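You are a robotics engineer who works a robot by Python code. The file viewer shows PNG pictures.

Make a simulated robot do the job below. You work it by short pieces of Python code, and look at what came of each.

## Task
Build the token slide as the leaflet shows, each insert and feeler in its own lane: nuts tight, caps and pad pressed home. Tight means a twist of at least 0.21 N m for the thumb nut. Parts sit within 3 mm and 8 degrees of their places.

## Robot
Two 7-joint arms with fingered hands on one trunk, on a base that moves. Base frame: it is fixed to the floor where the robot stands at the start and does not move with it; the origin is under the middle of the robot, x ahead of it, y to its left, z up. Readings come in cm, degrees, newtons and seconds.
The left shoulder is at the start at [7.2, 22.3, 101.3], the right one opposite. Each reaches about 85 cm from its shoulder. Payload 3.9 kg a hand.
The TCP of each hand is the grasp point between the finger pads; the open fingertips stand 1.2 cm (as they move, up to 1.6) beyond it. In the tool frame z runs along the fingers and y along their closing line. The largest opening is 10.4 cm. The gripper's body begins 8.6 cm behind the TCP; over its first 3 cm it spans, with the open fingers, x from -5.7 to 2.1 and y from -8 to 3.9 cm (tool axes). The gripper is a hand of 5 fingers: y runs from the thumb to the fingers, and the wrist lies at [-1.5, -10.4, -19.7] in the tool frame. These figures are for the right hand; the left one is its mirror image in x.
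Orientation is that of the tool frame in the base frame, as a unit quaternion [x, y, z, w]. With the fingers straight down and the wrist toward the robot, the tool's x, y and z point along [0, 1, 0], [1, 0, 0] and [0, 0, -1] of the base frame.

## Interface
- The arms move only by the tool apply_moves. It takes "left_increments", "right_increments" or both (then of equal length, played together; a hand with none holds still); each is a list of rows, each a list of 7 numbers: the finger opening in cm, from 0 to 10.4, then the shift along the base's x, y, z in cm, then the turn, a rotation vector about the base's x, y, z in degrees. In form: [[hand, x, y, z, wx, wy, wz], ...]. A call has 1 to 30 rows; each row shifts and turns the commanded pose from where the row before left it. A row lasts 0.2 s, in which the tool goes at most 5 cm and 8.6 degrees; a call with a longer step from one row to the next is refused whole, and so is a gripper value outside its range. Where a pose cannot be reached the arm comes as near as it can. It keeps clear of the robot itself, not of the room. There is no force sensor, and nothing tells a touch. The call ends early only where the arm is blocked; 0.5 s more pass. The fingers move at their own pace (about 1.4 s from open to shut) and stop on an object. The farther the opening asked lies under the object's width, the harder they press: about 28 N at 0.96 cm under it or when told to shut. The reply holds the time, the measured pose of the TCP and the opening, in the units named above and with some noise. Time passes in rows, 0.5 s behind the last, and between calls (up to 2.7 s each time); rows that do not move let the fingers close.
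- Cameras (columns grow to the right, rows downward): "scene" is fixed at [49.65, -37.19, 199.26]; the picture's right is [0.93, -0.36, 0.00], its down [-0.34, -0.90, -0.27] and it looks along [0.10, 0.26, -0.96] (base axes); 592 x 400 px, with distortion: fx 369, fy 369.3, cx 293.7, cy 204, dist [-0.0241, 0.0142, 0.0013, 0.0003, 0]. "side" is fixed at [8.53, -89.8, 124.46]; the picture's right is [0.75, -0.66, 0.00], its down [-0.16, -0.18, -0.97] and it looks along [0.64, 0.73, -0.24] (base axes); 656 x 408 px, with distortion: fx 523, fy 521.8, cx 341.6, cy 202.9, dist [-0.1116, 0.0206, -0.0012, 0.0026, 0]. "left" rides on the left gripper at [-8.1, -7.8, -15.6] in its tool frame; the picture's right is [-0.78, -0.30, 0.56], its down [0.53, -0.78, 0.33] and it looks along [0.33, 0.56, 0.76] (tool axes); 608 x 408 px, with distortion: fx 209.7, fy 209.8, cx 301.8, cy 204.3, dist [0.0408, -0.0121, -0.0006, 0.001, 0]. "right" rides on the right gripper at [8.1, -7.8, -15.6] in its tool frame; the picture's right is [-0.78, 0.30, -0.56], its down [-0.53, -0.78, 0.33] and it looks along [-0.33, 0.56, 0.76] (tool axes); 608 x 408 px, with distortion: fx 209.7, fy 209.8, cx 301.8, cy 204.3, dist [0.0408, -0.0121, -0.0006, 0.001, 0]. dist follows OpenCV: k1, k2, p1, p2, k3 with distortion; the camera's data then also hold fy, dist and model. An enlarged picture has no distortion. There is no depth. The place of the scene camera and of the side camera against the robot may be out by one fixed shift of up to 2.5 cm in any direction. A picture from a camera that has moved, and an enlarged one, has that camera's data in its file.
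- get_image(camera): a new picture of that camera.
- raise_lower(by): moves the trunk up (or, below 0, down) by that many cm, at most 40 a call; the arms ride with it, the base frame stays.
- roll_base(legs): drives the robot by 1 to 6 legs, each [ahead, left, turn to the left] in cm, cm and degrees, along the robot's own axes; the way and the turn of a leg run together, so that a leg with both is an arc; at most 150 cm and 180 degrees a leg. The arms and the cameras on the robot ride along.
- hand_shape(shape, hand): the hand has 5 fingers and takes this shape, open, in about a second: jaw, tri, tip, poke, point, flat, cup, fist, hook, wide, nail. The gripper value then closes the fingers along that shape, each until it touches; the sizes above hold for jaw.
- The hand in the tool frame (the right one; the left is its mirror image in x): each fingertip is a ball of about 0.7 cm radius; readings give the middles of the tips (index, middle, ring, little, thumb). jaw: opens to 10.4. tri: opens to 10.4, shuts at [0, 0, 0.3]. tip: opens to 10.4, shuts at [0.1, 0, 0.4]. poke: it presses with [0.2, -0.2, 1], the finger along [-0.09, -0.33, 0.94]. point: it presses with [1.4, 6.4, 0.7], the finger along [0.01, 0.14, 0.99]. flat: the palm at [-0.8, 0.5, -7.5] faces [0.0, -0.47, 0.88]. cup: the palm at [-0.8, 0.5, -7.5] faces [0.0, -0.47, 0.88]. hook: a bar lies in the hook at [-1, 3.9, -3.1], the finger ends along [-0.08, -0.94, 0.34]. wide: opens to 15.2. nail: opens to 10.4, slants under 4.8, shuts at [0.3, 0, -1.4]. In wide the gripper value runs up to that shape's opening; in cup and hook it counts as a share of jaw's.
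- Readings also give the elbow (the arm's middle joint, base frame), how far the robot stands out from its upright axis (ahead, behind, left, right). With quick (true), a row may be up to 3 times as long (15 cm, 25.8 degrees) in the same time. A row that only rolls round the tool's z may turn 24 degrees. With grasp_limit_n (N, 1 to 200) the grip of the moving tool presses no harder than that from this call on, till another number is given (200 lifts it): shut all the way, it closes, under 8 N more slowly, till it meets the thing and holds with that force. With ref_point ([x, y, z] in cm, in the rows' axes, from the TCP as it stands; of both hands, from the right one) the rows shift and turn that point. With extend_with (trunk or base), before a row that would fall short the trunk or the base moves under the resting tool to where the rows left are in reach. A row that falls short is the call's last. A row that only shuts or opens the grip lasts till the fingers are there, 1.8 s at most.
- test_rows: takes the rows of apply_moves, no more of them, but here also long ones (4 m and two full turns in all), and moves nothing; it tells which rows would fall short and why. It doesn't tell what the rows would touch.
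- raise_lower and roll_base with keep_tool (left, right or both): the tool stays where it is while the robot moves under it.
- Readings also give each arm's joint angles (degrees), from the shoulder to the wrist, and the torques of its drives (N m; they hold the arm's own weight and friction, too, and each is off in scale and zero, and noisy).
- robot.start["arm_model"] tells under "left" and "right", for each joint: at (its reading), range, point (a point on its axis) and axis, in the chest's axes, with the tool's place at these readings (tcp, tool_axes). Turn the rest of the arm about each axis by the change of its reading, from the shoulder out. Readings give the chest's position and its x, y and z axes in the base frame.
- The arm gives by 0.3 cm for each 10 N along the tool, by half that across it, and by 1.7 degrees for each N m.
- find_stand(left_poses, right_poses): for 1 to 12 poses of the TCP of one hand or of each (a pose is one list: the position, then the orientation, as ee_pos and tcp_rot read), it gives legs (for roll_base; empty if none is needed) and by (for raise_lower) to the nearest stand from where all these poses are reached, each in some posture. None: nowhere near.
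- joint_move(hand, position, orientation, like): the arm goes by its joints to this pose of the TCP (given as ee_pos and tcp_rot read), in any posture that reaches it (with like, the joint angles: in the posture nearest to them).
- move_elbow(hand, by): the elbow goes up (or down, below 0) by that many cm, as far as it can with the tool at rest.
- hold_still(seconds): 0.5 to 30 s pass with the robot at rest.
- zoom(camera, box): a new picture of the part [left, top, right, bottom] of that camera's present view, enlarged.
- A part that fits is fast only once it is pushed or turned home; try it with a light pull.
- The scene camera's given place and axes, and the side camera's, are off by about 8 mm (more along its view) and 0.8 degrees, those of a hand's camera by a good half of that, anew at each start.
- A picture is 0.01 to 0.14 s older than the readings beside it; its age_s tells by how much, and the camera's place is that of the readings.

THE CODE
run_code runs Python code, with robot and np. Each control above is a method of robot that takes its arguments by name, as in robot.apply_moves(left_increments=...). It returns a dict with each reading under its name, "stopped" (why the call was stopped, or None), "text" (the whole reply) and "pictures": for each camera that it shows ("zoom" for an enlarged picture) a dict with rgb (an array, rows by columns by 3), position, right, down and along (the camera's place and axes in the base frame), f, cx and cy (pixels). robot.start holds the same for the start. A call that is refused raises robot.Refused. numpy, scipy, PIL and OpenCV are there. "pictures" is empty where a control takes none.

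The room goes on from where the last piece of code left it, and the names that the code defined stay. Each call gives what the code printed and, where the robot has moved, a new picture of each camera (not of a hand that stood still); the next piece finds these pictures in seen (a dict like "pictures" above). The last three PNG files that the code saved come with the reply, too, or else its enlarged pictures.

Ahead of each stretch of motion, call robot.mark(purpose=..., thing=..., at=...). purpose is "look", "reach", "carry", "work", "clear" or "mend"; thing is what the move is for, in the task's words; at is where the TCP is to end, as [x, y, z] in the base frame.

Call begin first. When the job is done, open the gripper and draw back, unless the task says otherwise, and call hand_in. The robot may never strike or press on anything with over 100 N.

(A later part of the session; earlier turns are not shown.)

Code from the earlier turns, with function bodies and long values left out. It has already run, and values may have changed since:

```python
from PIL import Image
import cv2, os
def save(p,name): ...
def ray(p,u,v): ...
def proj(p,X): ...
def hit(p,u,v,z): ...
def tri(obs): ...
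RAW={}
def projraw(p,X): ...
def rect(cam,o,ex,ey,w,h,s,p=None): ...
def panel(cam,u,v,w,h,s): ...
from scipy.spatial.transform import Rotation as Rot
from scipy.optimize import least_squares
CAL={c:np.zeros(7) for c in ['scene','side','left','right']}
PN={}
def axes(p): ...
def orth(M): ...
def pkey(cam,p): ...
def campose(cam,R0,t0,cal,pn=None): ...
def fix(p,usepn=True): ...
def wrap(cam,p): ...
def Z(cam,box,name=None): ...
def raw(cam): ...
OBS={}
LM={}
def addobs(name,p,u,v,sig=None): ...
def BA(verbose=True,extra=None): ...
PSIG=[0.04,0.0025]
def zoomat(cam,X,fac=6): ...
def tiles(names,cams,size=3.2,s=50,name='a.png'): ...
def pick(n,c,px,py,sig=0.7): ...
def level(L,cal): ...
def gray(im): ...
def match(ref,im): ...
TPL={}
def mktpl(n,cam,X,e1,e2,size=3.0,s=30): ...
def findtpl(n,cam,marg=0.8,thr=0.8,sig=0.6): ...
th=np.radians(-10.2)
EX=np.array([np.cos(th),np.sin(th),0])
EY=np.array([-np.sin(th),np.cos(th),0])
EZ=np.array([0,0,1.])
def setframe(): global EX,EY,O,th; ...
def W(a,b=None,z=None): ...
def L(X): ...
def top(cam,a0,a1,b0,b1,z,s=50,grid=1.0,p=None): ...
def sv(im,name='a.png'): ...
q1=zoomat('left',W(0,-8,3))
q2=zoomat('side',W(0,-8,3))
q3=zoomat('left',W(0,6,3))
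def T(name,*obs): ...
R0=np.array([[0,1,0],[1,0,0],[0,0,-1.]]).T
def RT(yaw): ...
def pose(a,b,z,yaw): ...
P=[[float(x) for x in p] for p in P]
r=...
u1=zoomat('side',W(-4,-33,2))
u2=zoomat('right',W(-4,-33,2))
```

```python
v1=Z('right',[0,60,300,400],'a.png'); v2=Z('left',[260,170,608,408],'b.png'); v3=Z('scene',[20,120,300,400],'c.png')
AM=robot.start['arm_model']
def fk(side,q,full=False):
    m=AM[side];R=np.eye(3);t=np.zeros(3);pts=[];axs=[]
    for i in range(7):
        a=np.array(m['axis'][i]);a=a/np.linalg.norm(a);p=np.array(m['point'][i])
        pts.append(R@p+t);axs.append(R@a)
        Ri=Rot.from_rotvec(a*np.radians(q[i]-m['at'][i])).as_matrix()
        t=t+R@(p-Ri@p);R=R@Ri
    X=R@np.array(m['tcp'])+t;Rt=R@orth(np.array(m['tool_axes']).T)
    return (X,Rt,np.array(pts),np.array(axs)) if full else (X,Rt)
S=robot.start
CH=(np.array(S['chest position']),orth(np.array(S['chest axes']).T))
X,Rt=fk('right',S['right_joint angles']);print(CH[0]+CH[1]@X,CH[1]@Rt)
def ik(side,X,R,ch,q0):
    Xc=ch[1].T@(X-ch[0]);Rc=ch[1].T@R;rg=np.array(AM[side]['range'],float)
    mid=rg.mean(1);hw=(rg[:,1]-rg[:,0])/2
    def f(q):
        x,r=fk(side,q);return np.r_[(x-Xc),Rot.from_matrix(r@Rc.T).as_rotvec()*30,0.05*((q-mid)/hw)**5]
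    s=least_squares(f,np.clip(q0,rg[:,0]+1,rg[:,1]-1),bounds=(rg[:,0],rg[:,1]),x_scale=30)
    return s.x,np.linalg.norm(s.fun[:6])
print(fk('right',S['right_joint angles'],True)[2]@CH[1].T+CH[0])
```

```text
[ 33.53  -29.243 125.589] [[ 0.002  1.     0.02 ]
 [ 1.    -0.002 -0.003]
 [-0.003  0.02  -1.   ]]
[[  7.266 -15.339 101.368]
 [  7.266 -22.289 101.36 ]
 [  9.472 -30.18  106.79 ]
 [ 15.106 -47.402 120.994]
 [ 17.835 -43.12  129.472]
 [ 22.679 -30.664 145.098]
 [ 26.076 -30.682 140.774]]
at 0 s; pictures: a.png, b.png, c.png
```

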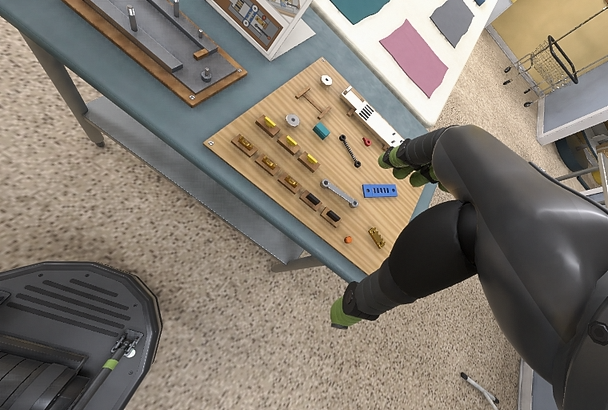

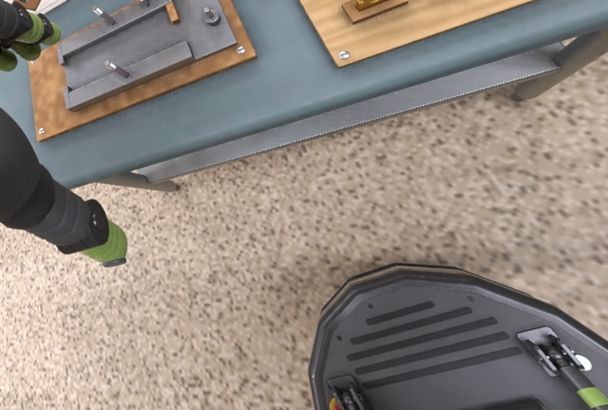

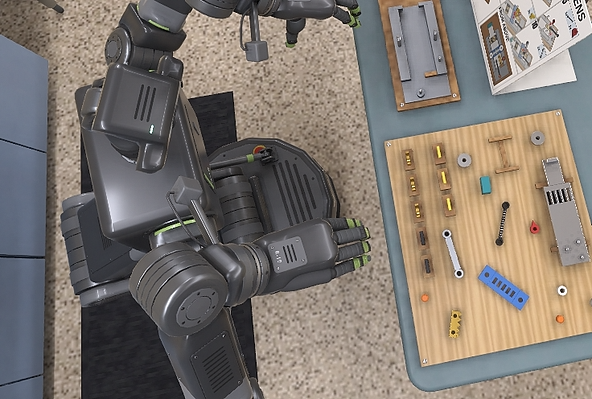

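```python
print('legR foot',hit(v2,517,97,0),hit(v1,273,268,0)); print('legL foot',hit(v2,175,188,0),hit(v1,100,143,0))
print('shelf L',tri([(v2,148,180),(v1,87,103)]))
for z in (15,20,25,30,35):
    print(z,'shelf',hit(v2,148,180,z),hit(v2,558,68,z),hit(v1,87,103,z),hit(v1,270,253,z),'base',hit(v2,400,265,z),hit(v1,158,305,z),hit(v3,338,190,z))
print('table edge',hit(v3,378,180,90),hit(v3,405,360,90),hit(v3,356,50,90))
for side in ('left','right'):
    AM[side]=dict(AM[side]); AM[side]['tcp0']=AM[side].get('tcp0',AM[side]['tcp'])
    AM[side]['tcp']=list(CH[1].T@(np.array(S[side+'_ee_pos'])-CH[0]))
    AM[side]['tool_axes']=(CH[1].T@Rot.from_quat(S[side+'_tcp_rot']).as_matrix()).T.tolist()
KP=[(22.6,-42,3,0),(0,3.3,4,0),(-6.5,-26,3,90),(-6.5,-47,3,90),(0,6.3,5,90),(0,14,5,0),(0,14,5,90),(24.6,-60,2,0),(21.3,-26,2,0),(4,0,9,-20),(4,0,9,120),(-8,-53,2,45)]
def chest(dx,dy,yaw,dz=0):
    Rz=Rot.from_euler('z',yaw,degrees=True).as_matrix();return (Rz@CH[0]+[dx,dy,dz],Rz@CH[1])
for st in [(0,0,0,0),(15,0,15,0),(15,0,0,12),(15,5,10,12)]:
    ch=chest(*st);print(st)
    for k in KP:
        best=None
        for q0 in ([170,53,-86,90,-70,100,-137],[90,50,-40,80,-70,80,-100],[90,40,0,60,-90,80,-60]):
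            q,e=ik('right',W(*k[:3]),RT(k[3]),ch,np.array(q0,float))
            if best is None or e<best[1]-.02: best=(q,e)
        print('  ',k,best[0].round(0),round(best[1],2))
```

```text
legR foot [ 48.126 -50.107   0.   ] [ 48.263 -49.899   0.   ]
legL foot [63.994 39.24   0.   ] [64.405 39.16   0.   ]
shelf L (array([59.43 , 28.585, 48.226]), [array([ 0.4, -4. ]), array([-4.5,  0.7])])
15 shelf [66.884 41.711 15.   ] [ 48.894 -53.678  15.   ] [71.586 45.763 15.   ] [ 51.231 -42.478  15.   ] base [26.051 -5.443 15.   ] [ 20.404 -16.794  15.   ] [27.846 -0.866 15.   ]
20 shelf [65.646 39.808 20.   ] [ 48.426 -51.495  20.   ] [69.874 43.106 20.   ] [ 50.329 -41.625  20.   ] base [26.561 -5.327 20.   ] [ 20.728 -16.963  20.   ] [28.445 -1.871 20.   ]
25 shelf [64.407 37.906 25.   ] [ 47.957 -49.313  25.   ] [68.162 40.448 25.   ] [ 49.426 -40.772  25.   ] base [27.071 -5.21  25.   ] [ 21.052 -17.132  25.   ] [29.044 -2.877 25.   ]
30 shelf [63.168 36.003 30.   ] [ 47.489 -47.13   30.   ] [66.449 37.79  30.   ] [ 48.524 -39.92   30.   ] base [27.581 -5.093 30.   ] [ 21.376 -17.301  30.   ] [29.644 -3.882 30.   ]
35 shelf [61.93  34.101 35.   ] [ 47.021 -44.947  35.   ] [64.737 35.133 35.   ] [ 47.621 -39.067  35.   ] base [28.091 -4.976 35.   ] [ 21.7  -17.47  35.  ] [30.243 -4.888 35.   ]
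table edge [ 45.405 -16.94   90.   ] [ 38.778 -51.946  90.   ] [50.499 12.98  90.   ]
(0, 0, 0, 0)
   (22.6, -42, 3, 0) [ 116.   32.  -96.   40.  -96.   63. -160.] 0.0
   (0, 3.3, 4, 0) [ 123.  -11.  -97.   57. -105.   84. -102.] 0.0
   (-6.5, -26, 3, 90) [  87.   42.  -41.  116.  -90.   95. -172.] 13.38
   (-6.5, -47, 3, 90) [  72.   51.   -8.  119.  -77.  115. -172.] 21.44
   (0, 6.3, 5, 90) [ 116.    9.  -88.   78.  -90.   54. -172.] 11.65
   (0, 14, 5, 0) [ 119.  -23.  -90.   40. -112.   81. -107.] 4.31
   (0, 14, 5, 90) [ 116.   -1.  -90.   68.  -90.   50. -172.] 12.35
   (24.6, -60, 2, 0) [ 116.   45. -101.   38.  -90.   55. -172.] 4.43
   (21.3, -26, 2, 0) [ 115.   17.  -97.   41. -102.   65. -143.] 0.0
   (4, 0, 9, -20) [ 123.  -23.  -91.   24. -112.   94. -107.] 0.02
   (4, 0, 9, 120) [117. -11. -78.   7. -58.  96.  98.] 6.13
   (-8, -53, 2, 45) [  41.   80.    2.  118.  -90.   86. -172.] 8.75
(15, 0, 15, 0)
   (22.6, -42, 3, 0) [ 115.   85.  -81.  103. -110.   81. -139.] 0.0
   (0, 3.3, 4, 0) [ 140.   10. -106.  105.  -91.   90.  -66.] 0.0
   (-6.5, -26, 3, 90) [  53.   52.   15.  137.  -67.  115. -172.] 2.95
   (-6.5, -47, 3, 90) [  18.   69.   63.  136.  -46.  115. -172.] 15.86
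   (0, 6.3, 5, 90) [ 103.   30.  -66.  101.  -90.   76. -172.] 0.69
   (0, 14, 5, 0) [ 136.   -7. -104.   78.  -91.   91.  -75.] 0.0
   (0, 14, 5, 90) [ 109.   18.  -74.   88.  -90.   70. -172.] 1.02
   (24.6, -60, 2, 0) [  52.  101.  -30.   79.  -89.   63. -170.] 0.0
   (21.3, -26, 2, 0) [ 124.   66.  -97.  108. -113.   84. -113.] 0.0
   (4, 0, 9, -20) [ 147.    9. -112.   92.  -80.   96.  -63.] 0.0
   (4, 0, 9, 120) [127.  34. -97.  78. -42.  76. 129.] 0.0
   (-8, -53, 2, 45) [ 153.  124.  -74.  134.  -68.  115. -172.] 9.04
(15, 0, 0, 12)
   (22.6, -42, 3, 0) [ 107.   63.  -96.   96. -117.   61. -129.] 0.0
   (0, 3.3, 4, 0) [ 121.   -7. -105.   96. -109.   86.  -65.] 0.0
   (-6.5, -26, 3, 90) [ 149.   56. -147.  142.  -99.   26. -172.] 7.0
   (-6.5, -47, 3, 90) [  44.   55.   12.  144.  -70.  115. -172.] 19.42
   (0, 6.3, 5, 90) [ 110.   13.  -97.   96.  -90.   46. -172.] 2.8
   (0, 14, 5, 0) [ 106.  -23.  -90.   68. -124.   97.  -81.] 0.43
   (0, 14, 5, 90) [ 109.    1.  -96.   82.  -90.   46. -172.] 3.24
   (24.6, -60, 2, 0) [ 106.   73.  -97.   75.  -98.   50. -164.] 0.0
   (21.3, -26, 2, 0) [ 109.   43. -100.   98. -123.   69. -107.] 0.0
   (4, 0, 9, -20) [ 129.   -8. -107.   86.  -95.   91.  -60.] 0.0
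   (4, 0, 9, 120) [111.  13. -94.  68. -48.  71. 119.] 0.0
   (-8, -53, 2, 45) [  15.  142.  -59.  126. -146.  -31. -129.] 0.0
(15, 5, 10, 12)
   (22.6, -42, 3, 0) [  98.   84.  -86.   99. -114.   60. -139.] 0.0
   (0, 3.3, 4, 0) [ 127.   11. -112.  114. -108.   85.  -56.] 0.0
   (-6.5, -26, 3, 90) [  42.   47.    8.  144.  -81.  115. -172.] 10.89
   (-6.5, -47, 3, 90) [  19.   63.   45.  144.  -62.  115. -172.] 23.24
   (0, 6.3, 5, 90) [ 112.   35.  -99.  109.  -90.   47. -172.] 1.87
   (0, 14, 5, 0) [ 122.   -5. -107.   90. -105.   87.  -64.] 0.0
   (0, 14, 5, 90) [ 110.   22.  -96.   97.  -90.   48. -172.] 1.49
   (24.6, -60, 2, 0) [   2.   94.    2.   74.  -90.   45. -172.] 1.19
   (21.3, -26, 2, 0) [ 105.   66.  -95.  107. -125.   70. -112.] 0.0
   (4, 0, 9, -20) [ 134.   11. -114.  105.  -94.   90.  -52.] 0.0
   (4, 0, 9, 120) [112.  37. -95.  85. -51.  69. 122.] 0.0
   (-8, -53, 2, 45) [  16.  142.  -83.  116. -140.  -48. -141.] 0.0
at 0 s; pictures: none, as the robot has not moved
```

```python
KP=[(22.6,-42,3,0),(0,3.3,4,0),(-6.5,-26,3,90),(-6.5,-47,3,90),(0,6.3,5,90),(0,14,5,0),(0,14,5,90),(24.6,-60,2,0),(21.3,-26,2,0),(4,0,9,-40),(4,0,9,120),(-8,-53,2,0),(7.5,-54,2,45)]
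for st in [(8,0,0,0),(8,0,0,12),(12,0,10,12),(10,5,10,20)]:
    ch=chest(*st);print(st)
    for k in KP:
        q,e=ik('right',W(*k[:3]),RT(k[3]),ch,np.array([110,50,-90,90,90,-80,40.]))
        el=ch[0]+ch[1]@fk('right',q,True)[2][3]
        print('  ',k,q.round(0),round(e,2),el.round(0))
```

```text
(8, 0, 0, 0)
   (22.6, -42, 3, 0) [112.  50. -84.  73.  71. -73.  35.] 0.0 [ 38. -46. 105.]
   (0, 3.3, 4, 0) [130.  -6. -99.  78.  81. -86.  94.] 0.0 [ 44. -17. 116.]
   (-6.5, -26, 3, 90) [102.  61. -67. 111. 116. -77. -27.] 0.0 [ 33. -50. 102.]
   (-6.5, -47, 3, 90) [112.  85. -78.  97. 128. -92. -59.] 0.0 [ 20. -55. 103.]
   (0, 6.3, 5, 90) [110.   4. -75.  63. 103. -71. -20.] 0.0 [ 48. -23. 106.]
   (0, 14, 5, 0) [123. -23. -90.  52.  71. -89.  84.] 1.8 [ 43.  -8. 111.]
   (0, 14, 5, 90) [115. -12. -81.  41. 110. -69. -27.] 0.0 [ 46. -14. 108.]
   (24.6, -60, 2, 0) [108.  55. -74.  48.  77. -69.   2.] 0.0 [ 35. -48. 104.]
   (21.3, -26, 2, 0) [114.  33. -90.  74.  67. -75.  54.] 0.0 [ 43. -38. 107.]
   (4, 0, 9, -40) [ 132.  -23. -106.   38.   90. -106.  102.] 0.0 [ 41.  -8. 115.]
   (4, 0, 9, 120) [ 118.  -13.  -71.    7.  116. -103.  -78.] 0.29 [ 45. -13. 111.]
   (-8, -53, 2, 0) [ 79. 112. -47. 134.  87. -68.  40.] 0.0 [  6. -53. 107.]
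   (7.5, -54, 2, 45) [102.  80. -70.  83. 107. -77. -31.] 0.0 [ 23. -54. 102.]
(8, 0, 0, 12)
   (22.6, -42, 3, 0) [ 94.  51. -76.  77.  60. -65.  39.] 0.0 [ 37. -47. 110.]
   (0, 3.3, 4, 0) [ 114.   -6. -101.   83.   65.  -86.  102.] 0.0 [ 47. -17. 119.]
   (-6.5, -26, 3, 90) [ 80.  63. -63. 115. 104. -68. -33.] 0.0 [ 31. -51. 108.]
   (-6.5, -47, 3, 90) [ 29.  84. -12. 101. 121. -81. -68.] 0.0 [ 18. -55. 110.]
   (0, 6.3, 5, 90) [ 97.   7. -78.  70.  93. -63. -20.] 0.0 [ 48. -24. 111.]
   (0, 14, 5, 0) [105. -23. -90.  56.  54. -88.  89.] 1.25 [ 45.  -8. 115.]
   (0, 14, 5, 90) [102.  -8. -83.  50. 101. -59. -26.] 0.0 [ 47. -16. 113.]
   (24.6, -60, 2, 0) [ 88.  57. -63.  53.  72. -58.   4.] 0.0 [ 34. -49. 109.]
   (21.3, -26, 2, 0) [ 98.  34. -84.  78.  53. -70.  58.] 0.0 [ 43. -39. 111.]
   (4, 0, 9, -40) [ 119.  -19. -106.   52.   82. -101.  115.] 0.0 [ 45. -10. 122.]
   (4, 0, 9, 120) [104.  -0. -76.  35. 116. -88. -72.] 0.0 [ 48. -20. 115.]
   (-8, -53, 2, 0) [ 77. 112. -73. 139.  61. -50.  52.] 0.0 [  6. -53. 118.]
   (7.5, -54, 2, 45) [ 47.  77. -25.  86. 100. -68. -35.] 0.0 [ 21. -54. 108.]
(12, 0, 10, 12)
   (22.6, -42, 3, 0) [ 87.  75. -72.  97.  60. -66.  46.] 0.0 [ 38. -50. 111.]
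   (0, 3.3, 4, 0) [ 122.    5. -108.  100.   71.  -87.  117.] 0.0 [ 54. -16. 124.]
   (-6.5, -26, 3, 90) [ 28.  81. -11. 131. 105. -65. -30.] 0.0 [ 32. -52. 109.]
   (-6.5, -47, 3, 90) [105. 113. -92. 112. 126. -79. -74.] 0.0 [ 18. -53. 113.]
   (0, 6.3, 5, 90) [ 95.  25. -76.  93.  86. -63.  -4.] 0.0 [ 55. -27. 110.]
   (0, 14, 5, 0) [ 115.  -12. -101.   73.   68.  -90.  105.] 0.0 [ 52.  -7. 120.]
   (0, 14, 5, 90) [ 97.  12. -78.  78.  85. -61.  -5.] 0.0 [ 56. -20. 110.]
   (24.6, -60, 2, 0) [ 66.  83. -49.  74.  78. -55.  12.] 0.0 [ 34. -52. 111.]
   (21.3, -26, 2, 0) [ 99.  56. -87. 100.  53. -74.  68.] 0.0 [ 47. -43. 112.]
   (4, 0, 9, -40) [ 131.   -5. -117.   77.   97.  -97.  132.] 0.0 [ 51. -11. 128.]
   (4, 0, 9, 120) [100.  25. -74.  72. 113. -81. -54.] 0.0 [ 55. -28. 112.]
   (-8, -53, 2, 0) [ 90. 140. -89. 144.  69. -44.  35.] 0.3 [  4. -47. 119.]
   (7.5, -54, 2, 45) [102. 107. -92.  98. 114. -57. -41.] 0.0 [ 21. -53. 113.]
(10, 5, 10, 20)
   (22.6, -42, 3, 0) [ 68.  73. -60.  85.  58. -54.  38.] 0.0 [ 36. -44. 116.]
   (0, 3.3, 4, 0) [ 108.   14. -109.  104.   55.  -87.  117.] 0.0 [ 54. -16. 124.]
   (-6.5, -26, 3, 90) [  2.  75.   4. 121. 101. -64. -47.] 0.0 [ 27. -47. 113.]
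   (-6.5, -47, 3, 90) [ 101.  107. -103.   98.  128.  -71.  -91.] 0.0 [ 19. -48. 121.]
   (0, 6.3, 5, 90) [ 82.  31. -72.  93.  81. -60. -14.] 0.0 [ 51. -26. 112.]
   (0, 14, 5, 0) [ 105.   -3. -104.   81.   57.  -87.  109.] 0.0 [ 52.  -6. 122.]
   (0, 14, 5, 90) [ 85.  18. -74.  80.  80. -59. -13.] 0.0 [ 52. -19. 112.]
   (24.6, -60, 2, 0) [ 53.  70. -31.  53.  76. -51.  -7.] 0.0 [ 35. -44. 113.]
   (21.3, -26, 2, 0) [ 80.  58. -74.  92.  45. -65.  61.] 0.0 [ 43. -39. 114.]
   (4, 0, 9, -40) [ 120.    3. -118.   84.   85.  -94.  137.] 0.0 [ 52. -10. 130.]
   (4, 0, 9, 120) [ 91.  30. -73.  71. 111. -79. -63.] 0.0 [ 52. -25. 116.]
   (-8, -53, 2, 0) [ 53. 128. -91. 131.  13. -16.  92.] 0.0 [ 14. -45. 135.]
   (7.5, -54, 2, 45) [  97.  100. -103.   81.  129.  -48.  -62.] 0.0 [ 23. -48. 121.]
at 0 s; pictures: none, as the robot has not moved
```

```python
ST=dict(S)
def upd(r):
    for k,v in r.items():
        if k not in('pictures','text'): ST[k]=v
    if r.get('stopped'): print('STOPPED',r['stopped'])
    return r
def tcp(side='right'): return np.array(ST[side+'_ee_pos']),Rot.from_quat(ST[side+'_tcp_rot']).as_matrix()
def chnow(): return (np.array(ST['chest position']),orth(np.array(ST['chest axes']).T))
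robot.mark(purpose='reach',thing='slide',at=[float(x) for x in W(22.6,-42,15)])
r=upd(robot.raise_lower(by=15));print(r['text'])
for s_ in ('left','right'):
    ch=chnow();X,R=fk(s_,ST[s_+'_joint angles']);print(ch[0]+ch[1]@X,tcp(s_)[0])
```

```text
clock: 2.5
left_ee_pos: [46.14, 5.69, 131.18]
left_tcp_rot: [0.705, 0.71, 0.004, 0.0]
left_grip_width: 10.35
left_shape: jaw
left_fingertips: [[-0.55, 5.74, 0.31], [1.1, 5.88, 0.43], [2.81, 5.98, 0.01], [4.27, 5.66, -1.94], [-0.02, -5.94, 0.21]]
left_joint angles: [118.3, 17.8, -58.1, 88.3, 75.7, -117.5, 63.8]
left_joint torques: [12.3, 0.65, 5.34, -3.5, -0.55, -0.9, -0.18]
left_elbow: [30.42, 30.4, 132.44]
right_ee_pos: [36.1, -29.55, 139.72]
right_tcp_rot: [0.709, 0.705, -0.001, 0.002]
right_grip_width: 10.37
right_shape: jaw
right_fingertips: [[0.57, 5.78, 0.3], [-1.06, 5.87, 0.33], [-2.83, 5.91, -0.04], [-4.28, 5.63, -1.96], [0.03, -5.92, 0.15]]
right_joint angles: [146.8, 51.9, -75.9, 89.2, -79.5, 117.2, -139.0]
right_joint torques: [8.87, -6.7, 4.06, -2.3, -0.45, -0.47, 0.09]
right_elbow: [14.34, -46.95, 135.44]
trunk travel left (down, up): [-29.2, 9.9]
robot x, y, heading: [0.16, 0.16, 0.1]
stands out: [53.8, 36.1, 38.2, 54.3]
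chest position: [0.52, -0.01, 117.91]
chest axes: [[0.9983, 0.0001, -0.058], [0.0, 1.0, 0.0011], [0.058, -0.0011, 0.9983]]
[ 46.312   5.866 130.985] [ 46.14   5.69 131.18]
[ 36.285 -29.461 139.387] [ 36.1  -29.55 139.72]
at 2 s; pictures: scene, right, left, side
```

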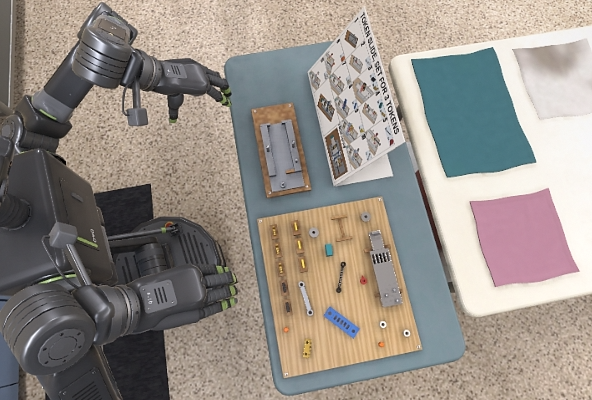

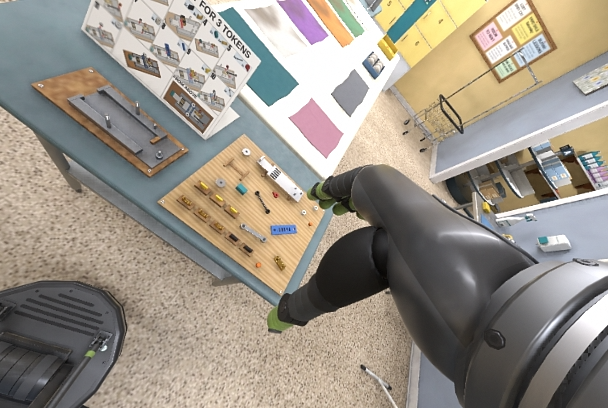

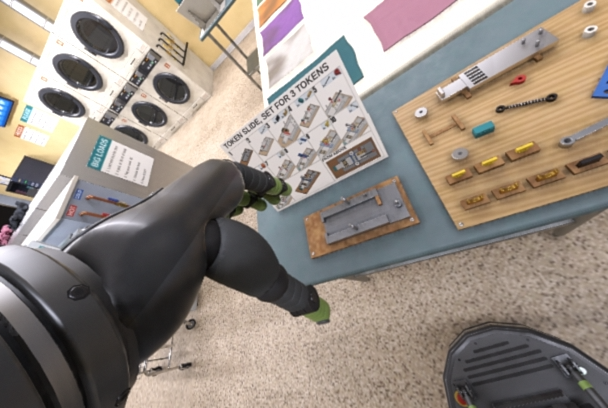

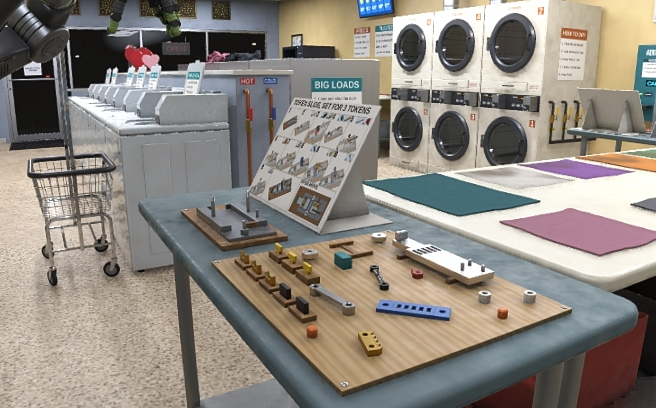

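```python
def findscrew(n,cam,sig=0.8):
    X=LM[n];p=zoomat(cam,X)
    if p is None: return None
    size=2.4;s=50
    im=rect(cam,X+EY*size/2+EX*size/2,-EY,-EX,size,size,s,p=p).astype('float32')
    im=cv2.GaussianBlur(im,(0,0),1)
    ch=(im[...,0]-im[...,2])/(im.sum(-1)+10)
    N=im.shape[0];yy,xx=np.mgrid[:N,:N];rr=np.hypot(xx-N/2,yy-N/2)/s
    bg=np.percentile(ch[(rr>.55)&(rr<.8)],70)
    if bg<0.07: return None
    m=(ch<bg*0.5).astype('uint8')
    k,lab,stt,cen=cv2.connectedComponentsWithStats(m)
    best=None
    for i in range(1,k):
        x,y,w,h,A=stt[i]
        if x==0 or y==0 or x+w==N or y+h==N: continue
        c=max(cv2.findContours((lab==i).astype('uint8'),cv2.RETR_EXTERNAL,cv2.CHAIN_APPROX_NONE)[0],key=len)
        A=cv2.contourArea(c)/s/s
        if not .5<A<1.0: continue
        if A*s*s<0.94*cv2.contourArea(cv2.convexHull(c)): continue
        M=cv2.moments(c);best=(M['m10']/M['m00'],M['m01']/M['m00'],A)
    if best is None: return None
    d=EY*(size/2-best[0]/s)+EX*(size/2-best[1]/s)
    dist=np.linalg.norm(X-p['position'])
    addobs(n,p,*proj(p,X+d),max(sig,0.015/dist*p['f']))
    return (round(float(d@EX),2),round(float(d@EY),2),round(best[2],2))
def register(cam,verbose=True):
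    raw(cam);out={}
    for n in ['B1','B2','B3','B4','S1','S2','S3','S4']:
        r=findscrew(n,cam)
        if r: out[n]=r
    for n in TPL:
        X=LM[n];v=RAW[cam]['position']-X;nrm=np.cross(TPL[n][1],TPL[n][2])
        if abs(v@nrm)/np.linalg.norm(v)<0.3: continue
        r=findtpl(n,cam,thr=0.93)
        if r and r[0]>0.93: out[n]=tuple(round(float(x),2) for x in r[1:])
    if verbose: print(cam,out)
    return out
def blank(): Image.fromarray(np.zeros((4,4,3),'uint8')).save('z.png')
register('left');register('right')
BA(extra=level);setframe();print(O,np.degrees(th))
print({k[0]+str(i):(v[:3].round(3),np.degrees(v[3:]).round(2)) for i,(k,v) in enumerate(PN.items())})
CH=chnow()
for st in [(16,3,5,0),(15,3,8,0)]:
    ch=chest(*st);print(st)
    for k in KP:
        q,e=ik('right',W(*k[:3]),RT(k[3]),ch,np.array([110,50,-90,90,90,-80,40.]))
        el=ch[0]+ch[1]@fk('right',q,True)[2][3]
        print('  ',k,q.round(0),round(e,2),el.round(0))
    print(ik('left',W(-11,33,10),RT(-40),ch,np.array(ST['left_joint angles'])))
blank()
```

```text
left {'B1': (0.16, -0.26, 0.56), 'B2': (0.18, -0.15, 0.55), 'S1': (0.03, -0.27, 0.62), 'S2': (-0.01, -0.23, 0.61), 'S4': (0.12, -0.22, 0.6), 'L0': (0.08, 0.14), 'L1': (0.07, 0.05), 'L2': (0.04, -0.06), 'L3': (0.14, 0.11), 'L4': (0.1, 0.03), 'L5': (0.08, -0.05), 'L7': (0.16, 0.02), 'L8': (0.14, -0.08), 'L10': (0.2, 0.03), 'L11': (0.18, -0.04), 'L12': (0.17, -0.08)}
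right {'B1': (0.1, 0.03, 0.57), 'B2': (0.23, 0.05, 0.56), 'B3': (0.23, -0.09, 0.55), 'B4': (0.11, -0.07, 0.57), 'S1': (0.13, 0.08, 0.6), 'S2': (0.14, 0.1, 0.6), 'S4': (0.1, 0.04, 0.6), 'L2': (-0.03, -0.13), 'L4': (-0.03, -0.14), 'L5': (-0.02, -0.14), 'L7': (-0.0, -0.13), 'L8': (-0.01, -0.13), 'L9': (-0.0, -0.13), 'L10': (0.01, -0.14), 'L11': (0.01, -0.14), 'L12': (0.0, -0.12)}
scene [ 0.646  0.483 -0.735] [-0.013  0.218 -0.068] -0.0001
side [0.937 0.788 0.575] [ 0.006 -0.099 -0.491] -0.0
left [ 0.218  0.289 -0.079] [-0.243  0.024  0.63 ] -0.0004
right [ 0.095 -0.339 -0.   ] [ 0.206 -0.341  0.165] 0.0001
rms 0.2724790501561959 156
[63.818  8.45  89.966] -10.183357154154194
{'left0': (array([ 0.026, -0.026, -0.02 ]), array([-0.08,  0.07, -0.01])), 'right1': (array([0.004, 0.008, 0.021]), array([ 0.06, -0.04,  0.01])), 'left2': (array([-0.032,  0.025,  0.018]), array([ 0.16, -0.02, -0.06])), 'right3': (array([ 0.001, -0.006, -0.018]), array([ 0.01,  0.06, -0.  ]))}
(16, 3, 5, 0)
   (22.6, -42, 3, 0) [ 71.  67. -69.  88.  58. -61.  41.] 0.0 [ 37. -47. 113.]
   (0, 3.3, 4, 0) [ 104.    3. -108.   99.   63.  -86.  114.] 0.0 [ 53. -16. 123.]
   (-6.5, -26, 3, 90) [ 35.  76. -34. 124. 102. -64. -38.] 0.0 [ 29. -50. 110.]
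   (-6.5, -47, 3, 90) [ 88. 102. -94. 104. 127. -73. -82.] 0.0 [ 18. -52. 117.]
   (0, 6.3, 5, 90) [ 79.  21. -75.  88.  84. -62. -11.] 0.0 [ 52. -26. 111.]
   (0, 14, 5, 0) [ 96. -13. -99.  72.  59. -90. 103.] 0.0 [ 51.  -7. 119.]
   (0, 14, 5, 90) [ 82.   8. -79.  74.  86. -59. -12.] 0.0 [ 53. -19. 112.]
   (24.6, -60, 2, 0) [ 59.  70. -51.  62.  75. -54.   3.] 0.0 [ 34. -48. 112.]
   (21.3, -26, 2, 0) [ 80.  50. -82.  92.  49. -70.  63.] 0.0 [ 45. -41. 113.]
   (4, 0, 9, -40) [ 114.   -7. -115.   76.   90.  -95.  131.] 0.0 [ 50. -11. 128.]
   (4, 0, 9, 120) [ 86.  20. -74.  66. 112. -81. -61.] 0.0 [ 52. -26. 114.]
   (-8, -53, 2, 0) [ 61. 127. -87. 138.  51. -31.  53.] 0.0 [  7. -47. 127.]
   (7.5, -54, 2, 45) [ 79.  96. -88.  89. 120. -51. -50.] 0.0 [ 22. -52. 118.]
(array([ 61.358,  76.515, -47.763,  95.514, 108.463, -73.032, -40.322]), np.float64(7.0578586170240675e-06))
(15, 3, 8, 0)
   (22.6, -42, 3, 0) [ 70.  70. -68.  88.  58. -60.  41.] 0.0 [ 37. -47. 113.]
   (0, 3.3, 4, 0) [ 104.    7. -108.  100.   63.  -86.  115.] 0.0 [ 53. -16. 123.]
   (-6.5, -26, 3, 90) [ 21.  77. -21. 124. 102. -65. -38.] 0.0 [ 29. -50. 110.]
   (-6.5, -47, 3, 90) [ 91. 106. -97. 104. 127. -74. -82.] 0.0 [ 18. -51. 117.]
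   (0, 6.3, 5, 90) [ 79.  24. -74.  89.  84. -62. -11.] 0.0 [ 52. -26. 111.]
   (0, 14, 5, 0) [  97.  -10. -101.   73.   61.  -89.  104.] 0.0 [ 51.  -7. 120.]
   (0, 14, 5, 90) [ 81.  11. -77.  75.  84. -60. -12.] 0.0 [ 53. -19. 112.]
   (24.6, -60, 2, 0) [ 54.  73. -46.  61.  75. -54.   3.] 0.0 [ 34. -48. 112.]
   (21.3, -26, 2, 0) [ 79.  53. -81.  92.  49. -69.  63.] 0.0 [ 45. -41. 113.]
   (4, 0, 9, -40) [ 114.   -4. -117.   77.   90.  -95.  132.] 0.0 [ 50. -11. 129.]
   (4, 0, 9, 120) [ 86.  24. -74.  66. 112. -81. -61.] 0.0 [ 52. -26. 114.]
   (-8, -53, 2, 0) [ 59. 130. -88. 138.  50. -29.  55.] 0.0 [  8. -47. 128.]
   (7.5, -54, 2, 45) [ 84.  99. -93.  89. 120. -51. -50.] 0.0 [ 22. -51. 118.]
(array([ 71.366,  70.349, -57.653,  90.95 , 107.888, -73.416, -41.133]), np.float64(7.097961168235973e-06))
at 2 s; pictures: none, as the robot has not moved
```

```python
r=upd(robot.roll_base(legs=[[16,2.3,5]]));print(r['text'])
CMD={s_:tcp(s_) for s_ in ('left','right')}
def rows_to(X0,Ra,X1,Rb,g,vmax=4.0,wmax=7.5,ease=True,nmin=1):
    d=X1-X0;w=np.degrees(Rot.from_matrix(Rb@Ra.T).as_rotvec())
    k=1.5 if ease else 1
    n=max(nmin,int(np.ceil(max(np.linalg.norm(d)/vmax,np.linalg.norm(w)/wmax)*k)))
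    t=np.linspace(0,1,n+1);s=3*t**2-2*t**3 if ease else t
    return [[float(g)]+[float(x) for x in np.r_[d*ds,w*ds]] for ds in np.diff(s)]
XL=W(-11,33,10.5);RL=RT(-40)
rl=rows_to(*CMD['left'],XL,RL,10.4)
print(len(rl),robot.test_rows(left_increments=rl)['text'])
# where would the work appear in the left camera
Rc=orth(np.array([[-.78,-.30,.56],[.53,-.78,.33],[.33,.56,.76]]).T)
def simcam(X,R):
    M=R@Rc;return dict(position=X+R@np.array([-8.1,-7.8,-15.6]),right=M[:,0],down=M[:,1],along=M[:,2],f=209.7,cx=301.8,cy=204.3)
for yaw in (-20,-30,-40,-50):
    pc_=simcam(XL,RT(yaw));print(yaw,L(pc_['position']),projraw(pc_,[W(0,14,3),W(0,6,3),W(0,0,8),W(0,-12,3),W(0,-30,3)]).round(0).tolist())
register('left');register('right');blank()
```

```text
clock: 4.7
left_ee_pos: [60.74, 12.56, 131.24]
left_tcp_rot: [0.674, 0.739, 0.003, 0.0]
left_grip_width: 10.35
left_shape: jaw
left_fingertips: [[-0.55, 5.74, 0.31], [1.1, 5.88, 0.43], [2.81, 5.98, 0.01], [4.27, 5.66, -1.94], [-0.02, -5.94, 0.21]]
left_joint angles: [117.3, 17.0, -59.5, 84.1, 74.1, -115.1, 60.4]
left_joint torques: [12.85, 1.09, 5.11, -2.77, -0.65, 0.46, -0.2]
left_elbow: [42.93, 35.84, 131.97]
right_ee_pos: [53.88, -23.27, 139.65]
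right_tcp_rot: [0.676, 0.737, 0.0, 0.001]
right_grip_width: 10.35
right_shape: jaw
right_fingertips: [[0.57, 5.78, 0.3], [-1.06, 5.87, 0.33], [-2.83, 5.91, -0.04], [-4.28, 5.63, -1.96], [0.03, -5.92, 0.15]]
right_joint angles: [144.7, 50.4, -77.2, 86.3, -81.2, 115.2, -141.1]
right_joint torques: [9.26, -6.23, 4.29, -1.76, -0.45, -0.54, 0.13]
right_elbow: [35.09, -41.93, 135.37]
trunk travel left (down, up): [-29.1, 10.0]
robot x, y, heading: [15.54, 3.3, 5.3]
stands out: [53.5, 37.2, 37.8, 53.7]
chest position: [13.61, 2.58, 117.62]
chest axes: [[0.9954, 0.088, -0.0386], [-0.088, 0.9961, 0.0014], [0.0386, 0.002, 0.9993]]
17 every row is in reach
left fingertips at the last pose, as now bent (base frame): [[61.9, 38.1, 100.3], [63.3, 39.1, 100.2], [64.7, 40.2, 100.6], [65.6, 41.4, 102.5], [54.9, 47.5, 100.3]]
-20 [-21.1    28.056  26.1  ] [[375.0, 99.0], [415.0, 50.0], [445.0, -35.0], [515.0, -74.0], [634.0, -221.0]]
-30 [-21.805  29.885  26.1  ] [[349.0, 107.0], [377.0, 61.0], [391.0, -10.0], [441.0, -42.0], [505.0, -147.0]]
-40 [-22.182  31.809  26.1  ] [[326.0, 117.0], [345.0, 74.0], [348.0, 13.0], [385.0, -14.0], [421.0, -93.0]]
-50 [-22.219  33.769  26.1  ] [[306.0, 128.0], [318.0, 89.0], [313.0, 36.0], [342.0, 13.0], [362.0, -50.0]]
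left {'B1': (-0.21, -0.04, 0.55), 'B2': (-0.24, -0.01, 0.58), 'S1': (-0.25, -0.05, 0.6), 'S2': (-0.24, -0.0, 0.61), 'S3': (-0.22, -0.02, 0.6), 'S4': (-0.23, -0.04, 0.58), 'L0': (-0.12, 0.15), 'L1': (-0.03, 0.16), 'L2': (0.07, 0.17), 'L3': (-0.14, 0.19), 'L4': (-0.03, 0.2), 'L5': (0.05, 0.2), 'L6': (-0.11, 0.24), 'L7': (-0.03, 0.24), 'L8': (0.04, 0.22), 'L9': (-0.15, 0.3), 'L10': (-0.05, 0.28), 'L11': (-0.0, 0.26), 'L12': (0.04, 0.26)}
right {'B1': (-0.23, -0.18, 0.56), 'B2': (-0.09, -0.19, 0.56), 'B4': (-0.24, -0.3, 0.57), 'S1': (-0.2, -0.11, 0.59), 'S2': (-0.16, -0.08, 0.6), 'S3': (-0.19, -0.16, 0.59), 'S4': (-0.21, -0.16, 0.58), 'L1': (-0.01, 0.05), 'L2': (0.11, 0.05), 'L3': (-0.08, 0.09), 'L4': (0.01, 0.09), 'L5': (0.1, 0.1), 'L6': (-0.06, 0.13), 'L7': (0.02, 0.14), 'L8': (0.1, 0.13), 'L9': (-0.04, 0.17), 'L10': (0.03, 0.16), 'L11': (0.07, 0.17), 'L12': (0.1, 0.17)}
at 5 s; pictures: scene, right, left, side
```

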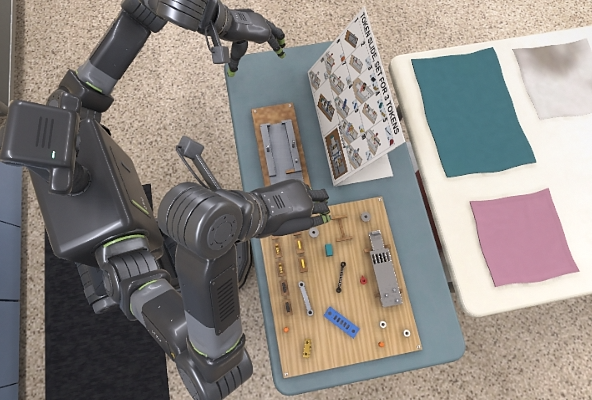

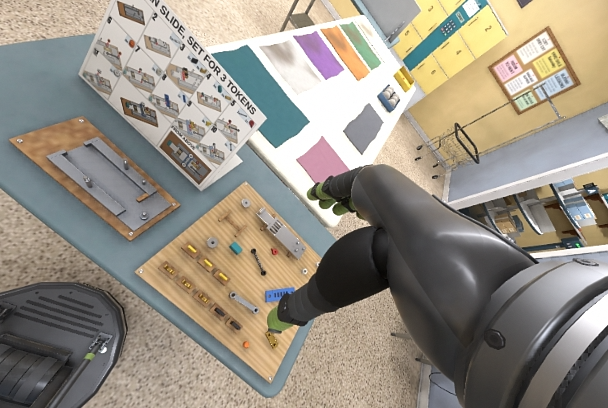

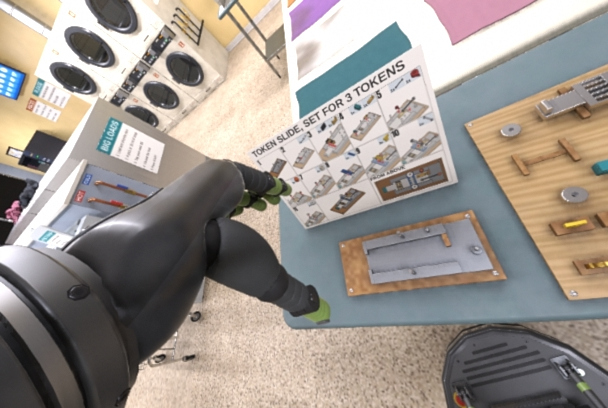

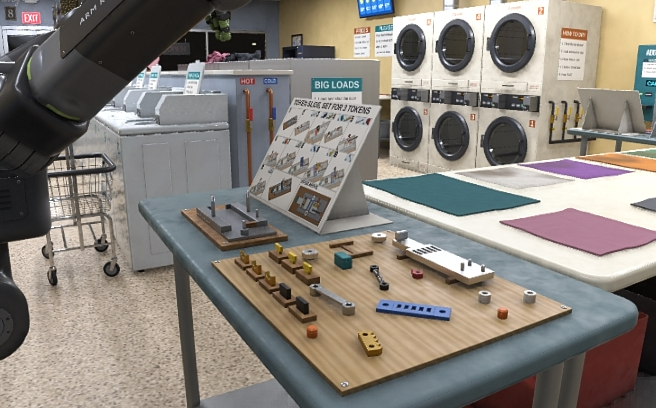

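```python
OLD=set(PN.keys())
import inspect
def BA(verbose=True,extra=None,fixed=False):
    obs=list(OBS.values()); names=sorted({o['name'] for o in obs}); cams=list(CAL)
    keys=sorted({o['key'] for o in obs if o['cam'] in('left','right')})
    allk=sorted({o['key'] for o in obs}); ki={k:i for i,k in enumerate(allk)}
    k0={o['key']:o for o in obs}
    li=np.array([names.index(o['name']) for o in obs]); pi=np.array([ki[o['key']] for o in obs])
    xy=np.array([[o['x'],o['y']] for o in obs]); sg=np.array([o['s'] for o in obs])
    x0=np.r_[np.concatenate([CAL[c] for c in cams]),np.concatenate([PN.get(k,np.zeros(6)) for k in keys]),np.concatenate([LM[n] for n in names])]
    nk=len(keys); o1=28+6*nk
    def ps(k):
        if k in OLD: return [.3,.3,.15,.003,.003,.004]
        if k[0]=='left': return [.1,.1,.1,.003,.003,.003]
        return [PSIG[0]]*3+[PSIG[1]]*3
    pri=np.r_[np.concatenate([[1.5,1.5,1.5,.012,.012,.012,.001] if c in('scene','side') else [.3,.3,.3,.006,.006,.006,.001] for c in cams]),np.concatenate([ps(k) for k in keys])]
    def res(x):
        cal={c:x[7*i:7*i+7] for i,c in enumerate(cams)}; pn={k:x[28+6*i:34+6*i] for i,k in enumerate(keys)}
        Rs=[];ts=[];fs=[]
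        for k in allk:
            o=k0[k];R,t=campose(o['cam'],o['R'],o['t'],cal[o['cam']],pn.get(k));Rs.append(R);ts.append(t);fs.append(1+cal[o['cam']][6])
        Rs=np.array(Rs);ts=np.array(ts);fs=np.array(fs)
        L_=x[o1:].reshape(-1,3)
        Xc=np.einsum('nij,ni->nj',Rs[pi],L_[li]-ts[pi])
        r=(Xc[:,:2]/Xc[:,2:]*fs[pi,None]-xy)/sg[:,None]
        r=r/np.sqrt(np.sqrt(1+(r**2).sum(1,keepdims=True)/4))
        e=extra(dict(zip(names,L_)),cal) if extra else []
        return np.r_[r.ravel(),x[:o1]/pri,e]
    s=least_squares(res,x0,x_scale='jac',method='lm',max_nfev=12*len(x0))
    x=s.x
    for i,c in enumerate(cams): CAL[c]=x[7*i:7*i+7].copy()
    for i,k in enumerate(keys): PN[k]=x[28+6*i:34+6*i].copy()
    for i,n in enumerate(names): LM[n]=x[o1+3*i:o1+3*i+3].copy()
    for c in RAW: fix(RAW[c])
    r=s.fun[:2*len(obs)].reshape(-1,2)
    setframe()
    if verbose:
        for c in cams: print(c,CAL[c][:3],np.degrees(CAL[c][3:6]),round(CAL[c][6],4))
        print('rms',np.sqrt((r**2).mean()),len(obs),'O',O,np.degrees(th))
        for o,rr in zip(obs,r):
            if np.linalg.norm(rr)>2.2: print('  bad',o['name'],o['cam'],rr)
    return s
BA(extra=level)
for yaw,pit in ((-35,15),(-35,25),(-45,20),(-25,25)):
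    R=RT(yaw);R=Rot.from_rotvec(R[:,0]*np.radians(-pit)).as_matrix()@R
    camp=W(-25,27,21);X=camp-R@np.array([-8.1,-7.8,-15.6])
    pc_=simcam(X,R);print(yaw,pit,L(X),projraw(pc_,[W(0,14,3),W(0,6,3),W(0,0,12),W(0,-12,3),W(0,-30,3)]).round(0).tolist())
    print(robot.test_rows(left_increments=rows_to(*tcp('left'),X,R,10.4))['text'])
```

```text
scene [ 0.36   0.665 -0.616] [ 0.014  0.239 -0.088] -0.0
side [0.738 0.614 0.658] [ 0.017 -0.109 -0.505] -0.0002
left [ 0.245  0.232 -0.21 ] [-0.214  0.046  0.6  ] -0.0002
right [ 0.065 -0.349  0.109] [ 0.221 -0.367  0.158] -0.0
rms 0.2603984259619193 194 O [63.492  8.257 90.246] -10.174228643042674
-35 15 [-10.875  26.998   7.95 ] [[329.0, 158.0], [356.0, 119.0], [348.0, 36.0], [410.0, 40.0], [456.0, -29.0]]
every row is in reach
left fingertips at the last pose, as now bent (base frame): [[61.0, 32.4, 99.5], [62.3, 33.5, 99.4], [63.5, 34.7, 99.8], [64.0, 36.3, 101.6], [53.4, 40.9, 96.6]]
-35 25 [-9.163 25.799 10.158] [[350.0, 189.0], [378.0, 152.0], [372.0, 78.0], [433.0, 81.0], [478.0, 22.0]]
every row is in reach
left fingertips at the last pose, as now bent (base frame): [[62.3, 31.1, 102.7], [63.6, 32.2, 102.6], [64.7, 33.5, 103.0], [65.0, 35.3, 104.6], [55.2, 39.1, 97.8]]
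-45 20 [-10.317  23.772   9.009] [[316.0, 194.0], [338.0, 157.0], [324.0, 89.0], [377.0, 90.0], [407.0, 39.0]]
every row is in reach
left fingertips at the last pose, as now bent (base frame): [[60.1, 28.7, 101.0], [61.5, 29.5, 101.0], [62.9, 30.5, 101.4], [63.6, 32.2, 103.1], [54.3, 38.1, 97.1]]
-25 25 [-9.195 28.567 10.158] [[378.0, 169.0], [414.0, 131.0], [418.0, 45.0], [492.0, 49.0], [566.0, -30.0]]
every row is in reach
left fingertips at the last pose, as now bent (base frame): [[63.4, 34.5, 102.7], [64.5, 35.8, 102.6], [65.4, 37.2, 103.0], [65.4, 39.1, 104.6], [55.0, 41.1, 97.8]]
at 5 s; pictures: scene, side
```

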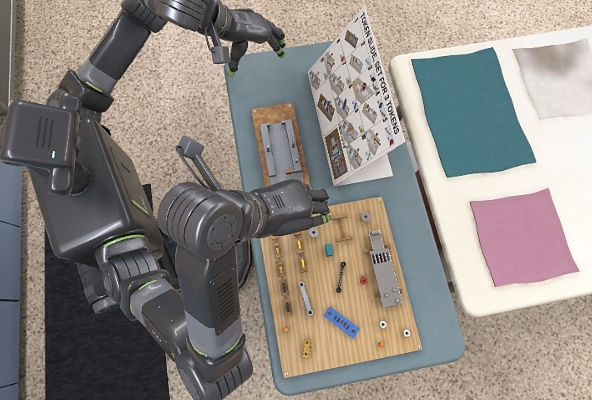

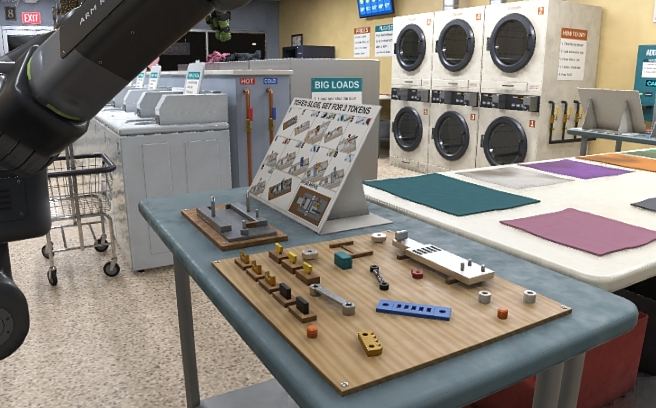

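```python
R=RT(-32);R=Rot.from_rotvec(R[:,0]*np.radians(-20)).as_matrix()@R
XL=W(-25,28,21.5)-R@np.array([-8.1,-7.8,-15.6]);RL=R
robot.mark(purpose='clear',thing='left hand out of the way of the base',at=[float(x) for x in XL])
r=upd(robot.apply_moves(left_increments=rows_to(*tcp('left'),XL,RL,10.4)));print(r['text'])
ch=chnow()
XS=W(22.62,-41.9,13)
q1_,e=ik('right',XS,RT(0),ch,np.array([71,67,-69,88,58,-61,41.]));print(q1_,e)
q0_=np.array(ST['right_joint angles'])
for t in np.linspace(0,1,11):
    X,R=fk('right',q0_+(q1_-q0_)*t);X=ch[0]+ch[1]@X;R=ch[1]@R;print(X.round(0),(X+R@[8.1,-7.8,-15.6]).round(0),R[:,2].round(2))
register('left');blank()
```

```text
clock: 8.8
left_ee_pos: [58.45, 37.99, 99.85]
left_tcp_rot: [0.9, 0.4, 0.07, 0.161]
left_grip_width: 10.35
left_shape: jaw
left_fingertips: [[-0.55, 5.74, 0.31], [1.1, 5.88, 0.43], [2.81, 5.98, 0.01], [4.27, 5.66, -1.94], [-0.02, -5.94, 0.21]]
left_joint angles: [62.6, 83.0, -63.2, 107.7, 118.4, -38.4, -39.5]
left_joint torques: [6.83, 5.61, 7.73, 0.31, 0.33, 0.98, -0.16]
left_elbow: [17.86, 58.31, 115.64]
right_ee_pos: [53.63, -23.18, 139.79]
right_tcp_rot: [0.676, 0.737, -0.001, 0.002]
right_grip_width: 10.35
right_shape: jaw
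right_fingertips: [[0.57, 5.78, 0.3], [-1.06, 5.87, 0.33], [-2.83, 5.91, -0.04], [-4.28, 5.63, -1.96], [0.03, -5.92, 0.15]]
right_joint angles: [144.5, 50.6, -77.2, 86.5, -81.3, 115.1, -141.1]
right_joint torques: [8.97, -6.19, 4.06, -1.88, -0.48, -0.57, 0.06]
right_elbow: [34.82, -41.93, 135.35]
left joints allow a turn about the tool's z of: [160.0, -10.0]
trunk travel left (down, up): [-29.1, 10.0]
robot x, y, heading: [15.53, 3.3, 5.3]
stands out: [53.6, 37.2, 61.2, 53.5]
chest position: [13.41, 2.85, 117.75]
chest axes: [[0.9954, 0.088, -0.037], [-0.088, 0.9961, -0.0005], [0.0368, 0.0038, 0.9993]]
[ 91.361  62.218 -79.233  79.936  67.307 -68.804  34.722] 2.810029262924286e-06
[ 54. -23. 139.] [ 45. -16. 155.] [ 0.   -0.01 -1.  ]
[ 56. -14. 139.] [ 49. -15. 157.] [-0.1   0.46 -0.88]
[ 56.  -8. 143.] [ 53. -17. 159.] [-0.26  0.82 -0.5 ]
[ 57.  -5. 148.] [ 59. -21. 158.] [-0.31  0.95  0.07]
[ 62.  -7. 154.] [ 65. -26. 153.] [-0.13  0.77  0.62]
[ 69. -12. 156.] [ 69. -28. 145.] [0.26 0.38 0.89]
[ 77. -20. 153.] [ 71. -29. 137.] [ 0.67 -0.07  0.74]
[ 84. -28. 144.] [ 71. -27. 130.] [ 0.89 -0.38  0.24]
[ 87. -33. 130.] [ 70. -26. 126.] [ 0.81 -0.45 -0.38]
[ 85. -37. 116.] [ 71. -26. 123.] [ 0.46 -0.29 -0.84]
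[ 78. -37. 103.] [ 72. -28. 119.] [ 0.  0. -1.]
left {'S1': (0.25, 0.11, 0.6), 'S2': (0.17, 0.1, 0.62), 'S4': (0.28, 0.17, 0.71), 'L0': (-0.08, 0.23), 'L1': (-0.23, 0.23), 'L3': (-0.03, 0.14), 'L4': (-0.22, 0.16), 'L5': (-0.37, 0.14), 'L7': (-0.22, 0.08), 'L8': (-0.35, 0.07), 'L10': (-0.18, 0.0), 'L11': (-0.27, -0.02), 'L12': (-0.32, -0.02)}
at 9 s; pictures: scene, left, side
```

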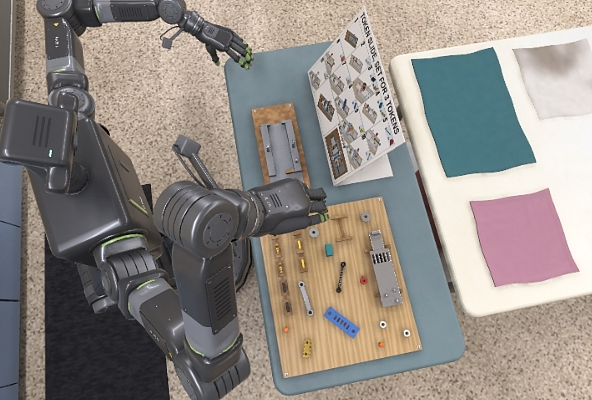

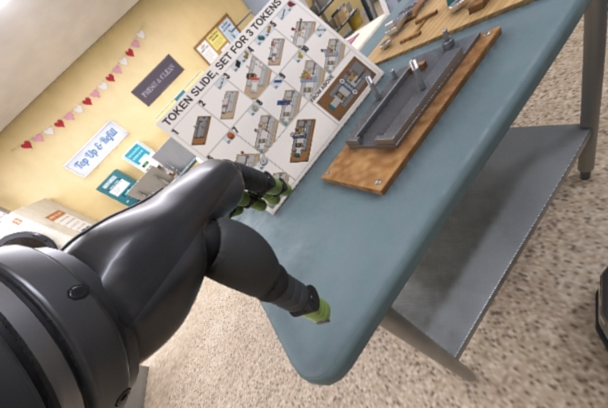

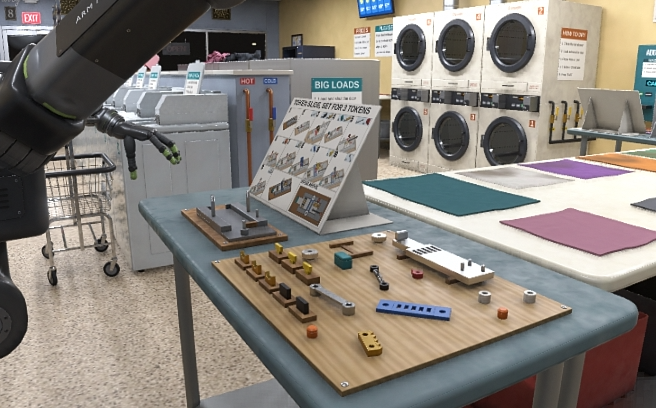

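```python
robot.mark(purpose='reach',thing='slide',at=[float(x) for x in W(22.62,-41.9,3.2)])
r=upd(robot.hand_shape(shape='tri',hand='right'));print(r['right_fingertips'],r['right_grip_width'])
try:
    r=upd(robot.joint_move(hand='right',position=[float(x) for x in XS],orientation=[float(x) for x in Rot.from_matrix(RT(0)).as_quat()],like=[float(x) for x in q1_]));print(r['text'])
except robot.Refused as e: print('refused',e)
```

```text
[[0.83, 5.78, 0.28], [-0.94, 5.85, 0.39], [-2.47, -0.75, -5.13], [-3.7, -0.93, -5.54], [0.03, -5.92, 0.15]] 10.21
clock: 15.1
left_ee_pos: [58.47, 37.95, 99.86]
left_tcp_rot: [0.9, 0.399, 0.07, 0.161]
left_grip_width: 10.35
left_shape: jaw
left_fingertips: [[-0.55, 5.74, 0.31], [1.1, 5.88, 0.43], [2.81, 5.98, 0.01], [4.27, 5.66, -1.94], [-0.02, -5.94, 0.21]]
left_joint angles: [64.2, 83.4, -63.9, 108.1, 118.5, -38.8, -39.0]
left_joint torques: [6.3, 5.31, 7.53, 0.02, 0.44, 0.99, -0.23]
left_elbow: [17.9, 57.98, 115.26]
right_ee_pos: [78.38, -36.89, 103.06]
right_tcp_rot: [0.768, 0.641, -0.002, 0.0]
right_grip_width: 10.21
right_shape: tri
right_fingertips: [[0.83, 5.78, 0.28], [-0.94, 5.85, 0.39], [-2.49, -0.65, -5.5], [-3.62, -0.84, -6.14], [0.08, -6.01, 0.21]]
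right_joint angles: [91.4, 61.4, -77.9, 77.6, 67.6, -69.3, 33.0]
right_joint torques: [14.11, 0.29, 7.52, 0.72, -0.44, 0.58, 0.13]
right_elbow: [39.21, -45.45, 117.25]
trunk travel left (down, up): [-29.1, 10.0]
robot x, y, heading: [15.53, 3.3, 5.3]
stands out: [66.5, 37.4, 61.2, 56.7]
chest position: [13.66, 2.73, 117.25]
chest axes: [[0.9953, 0.088, -0.041], [-0.0881, 0.9961, 0.0], [0.0409, 0.0036, 0.9992]]
at 15 s; pictures: scene, right, side
```

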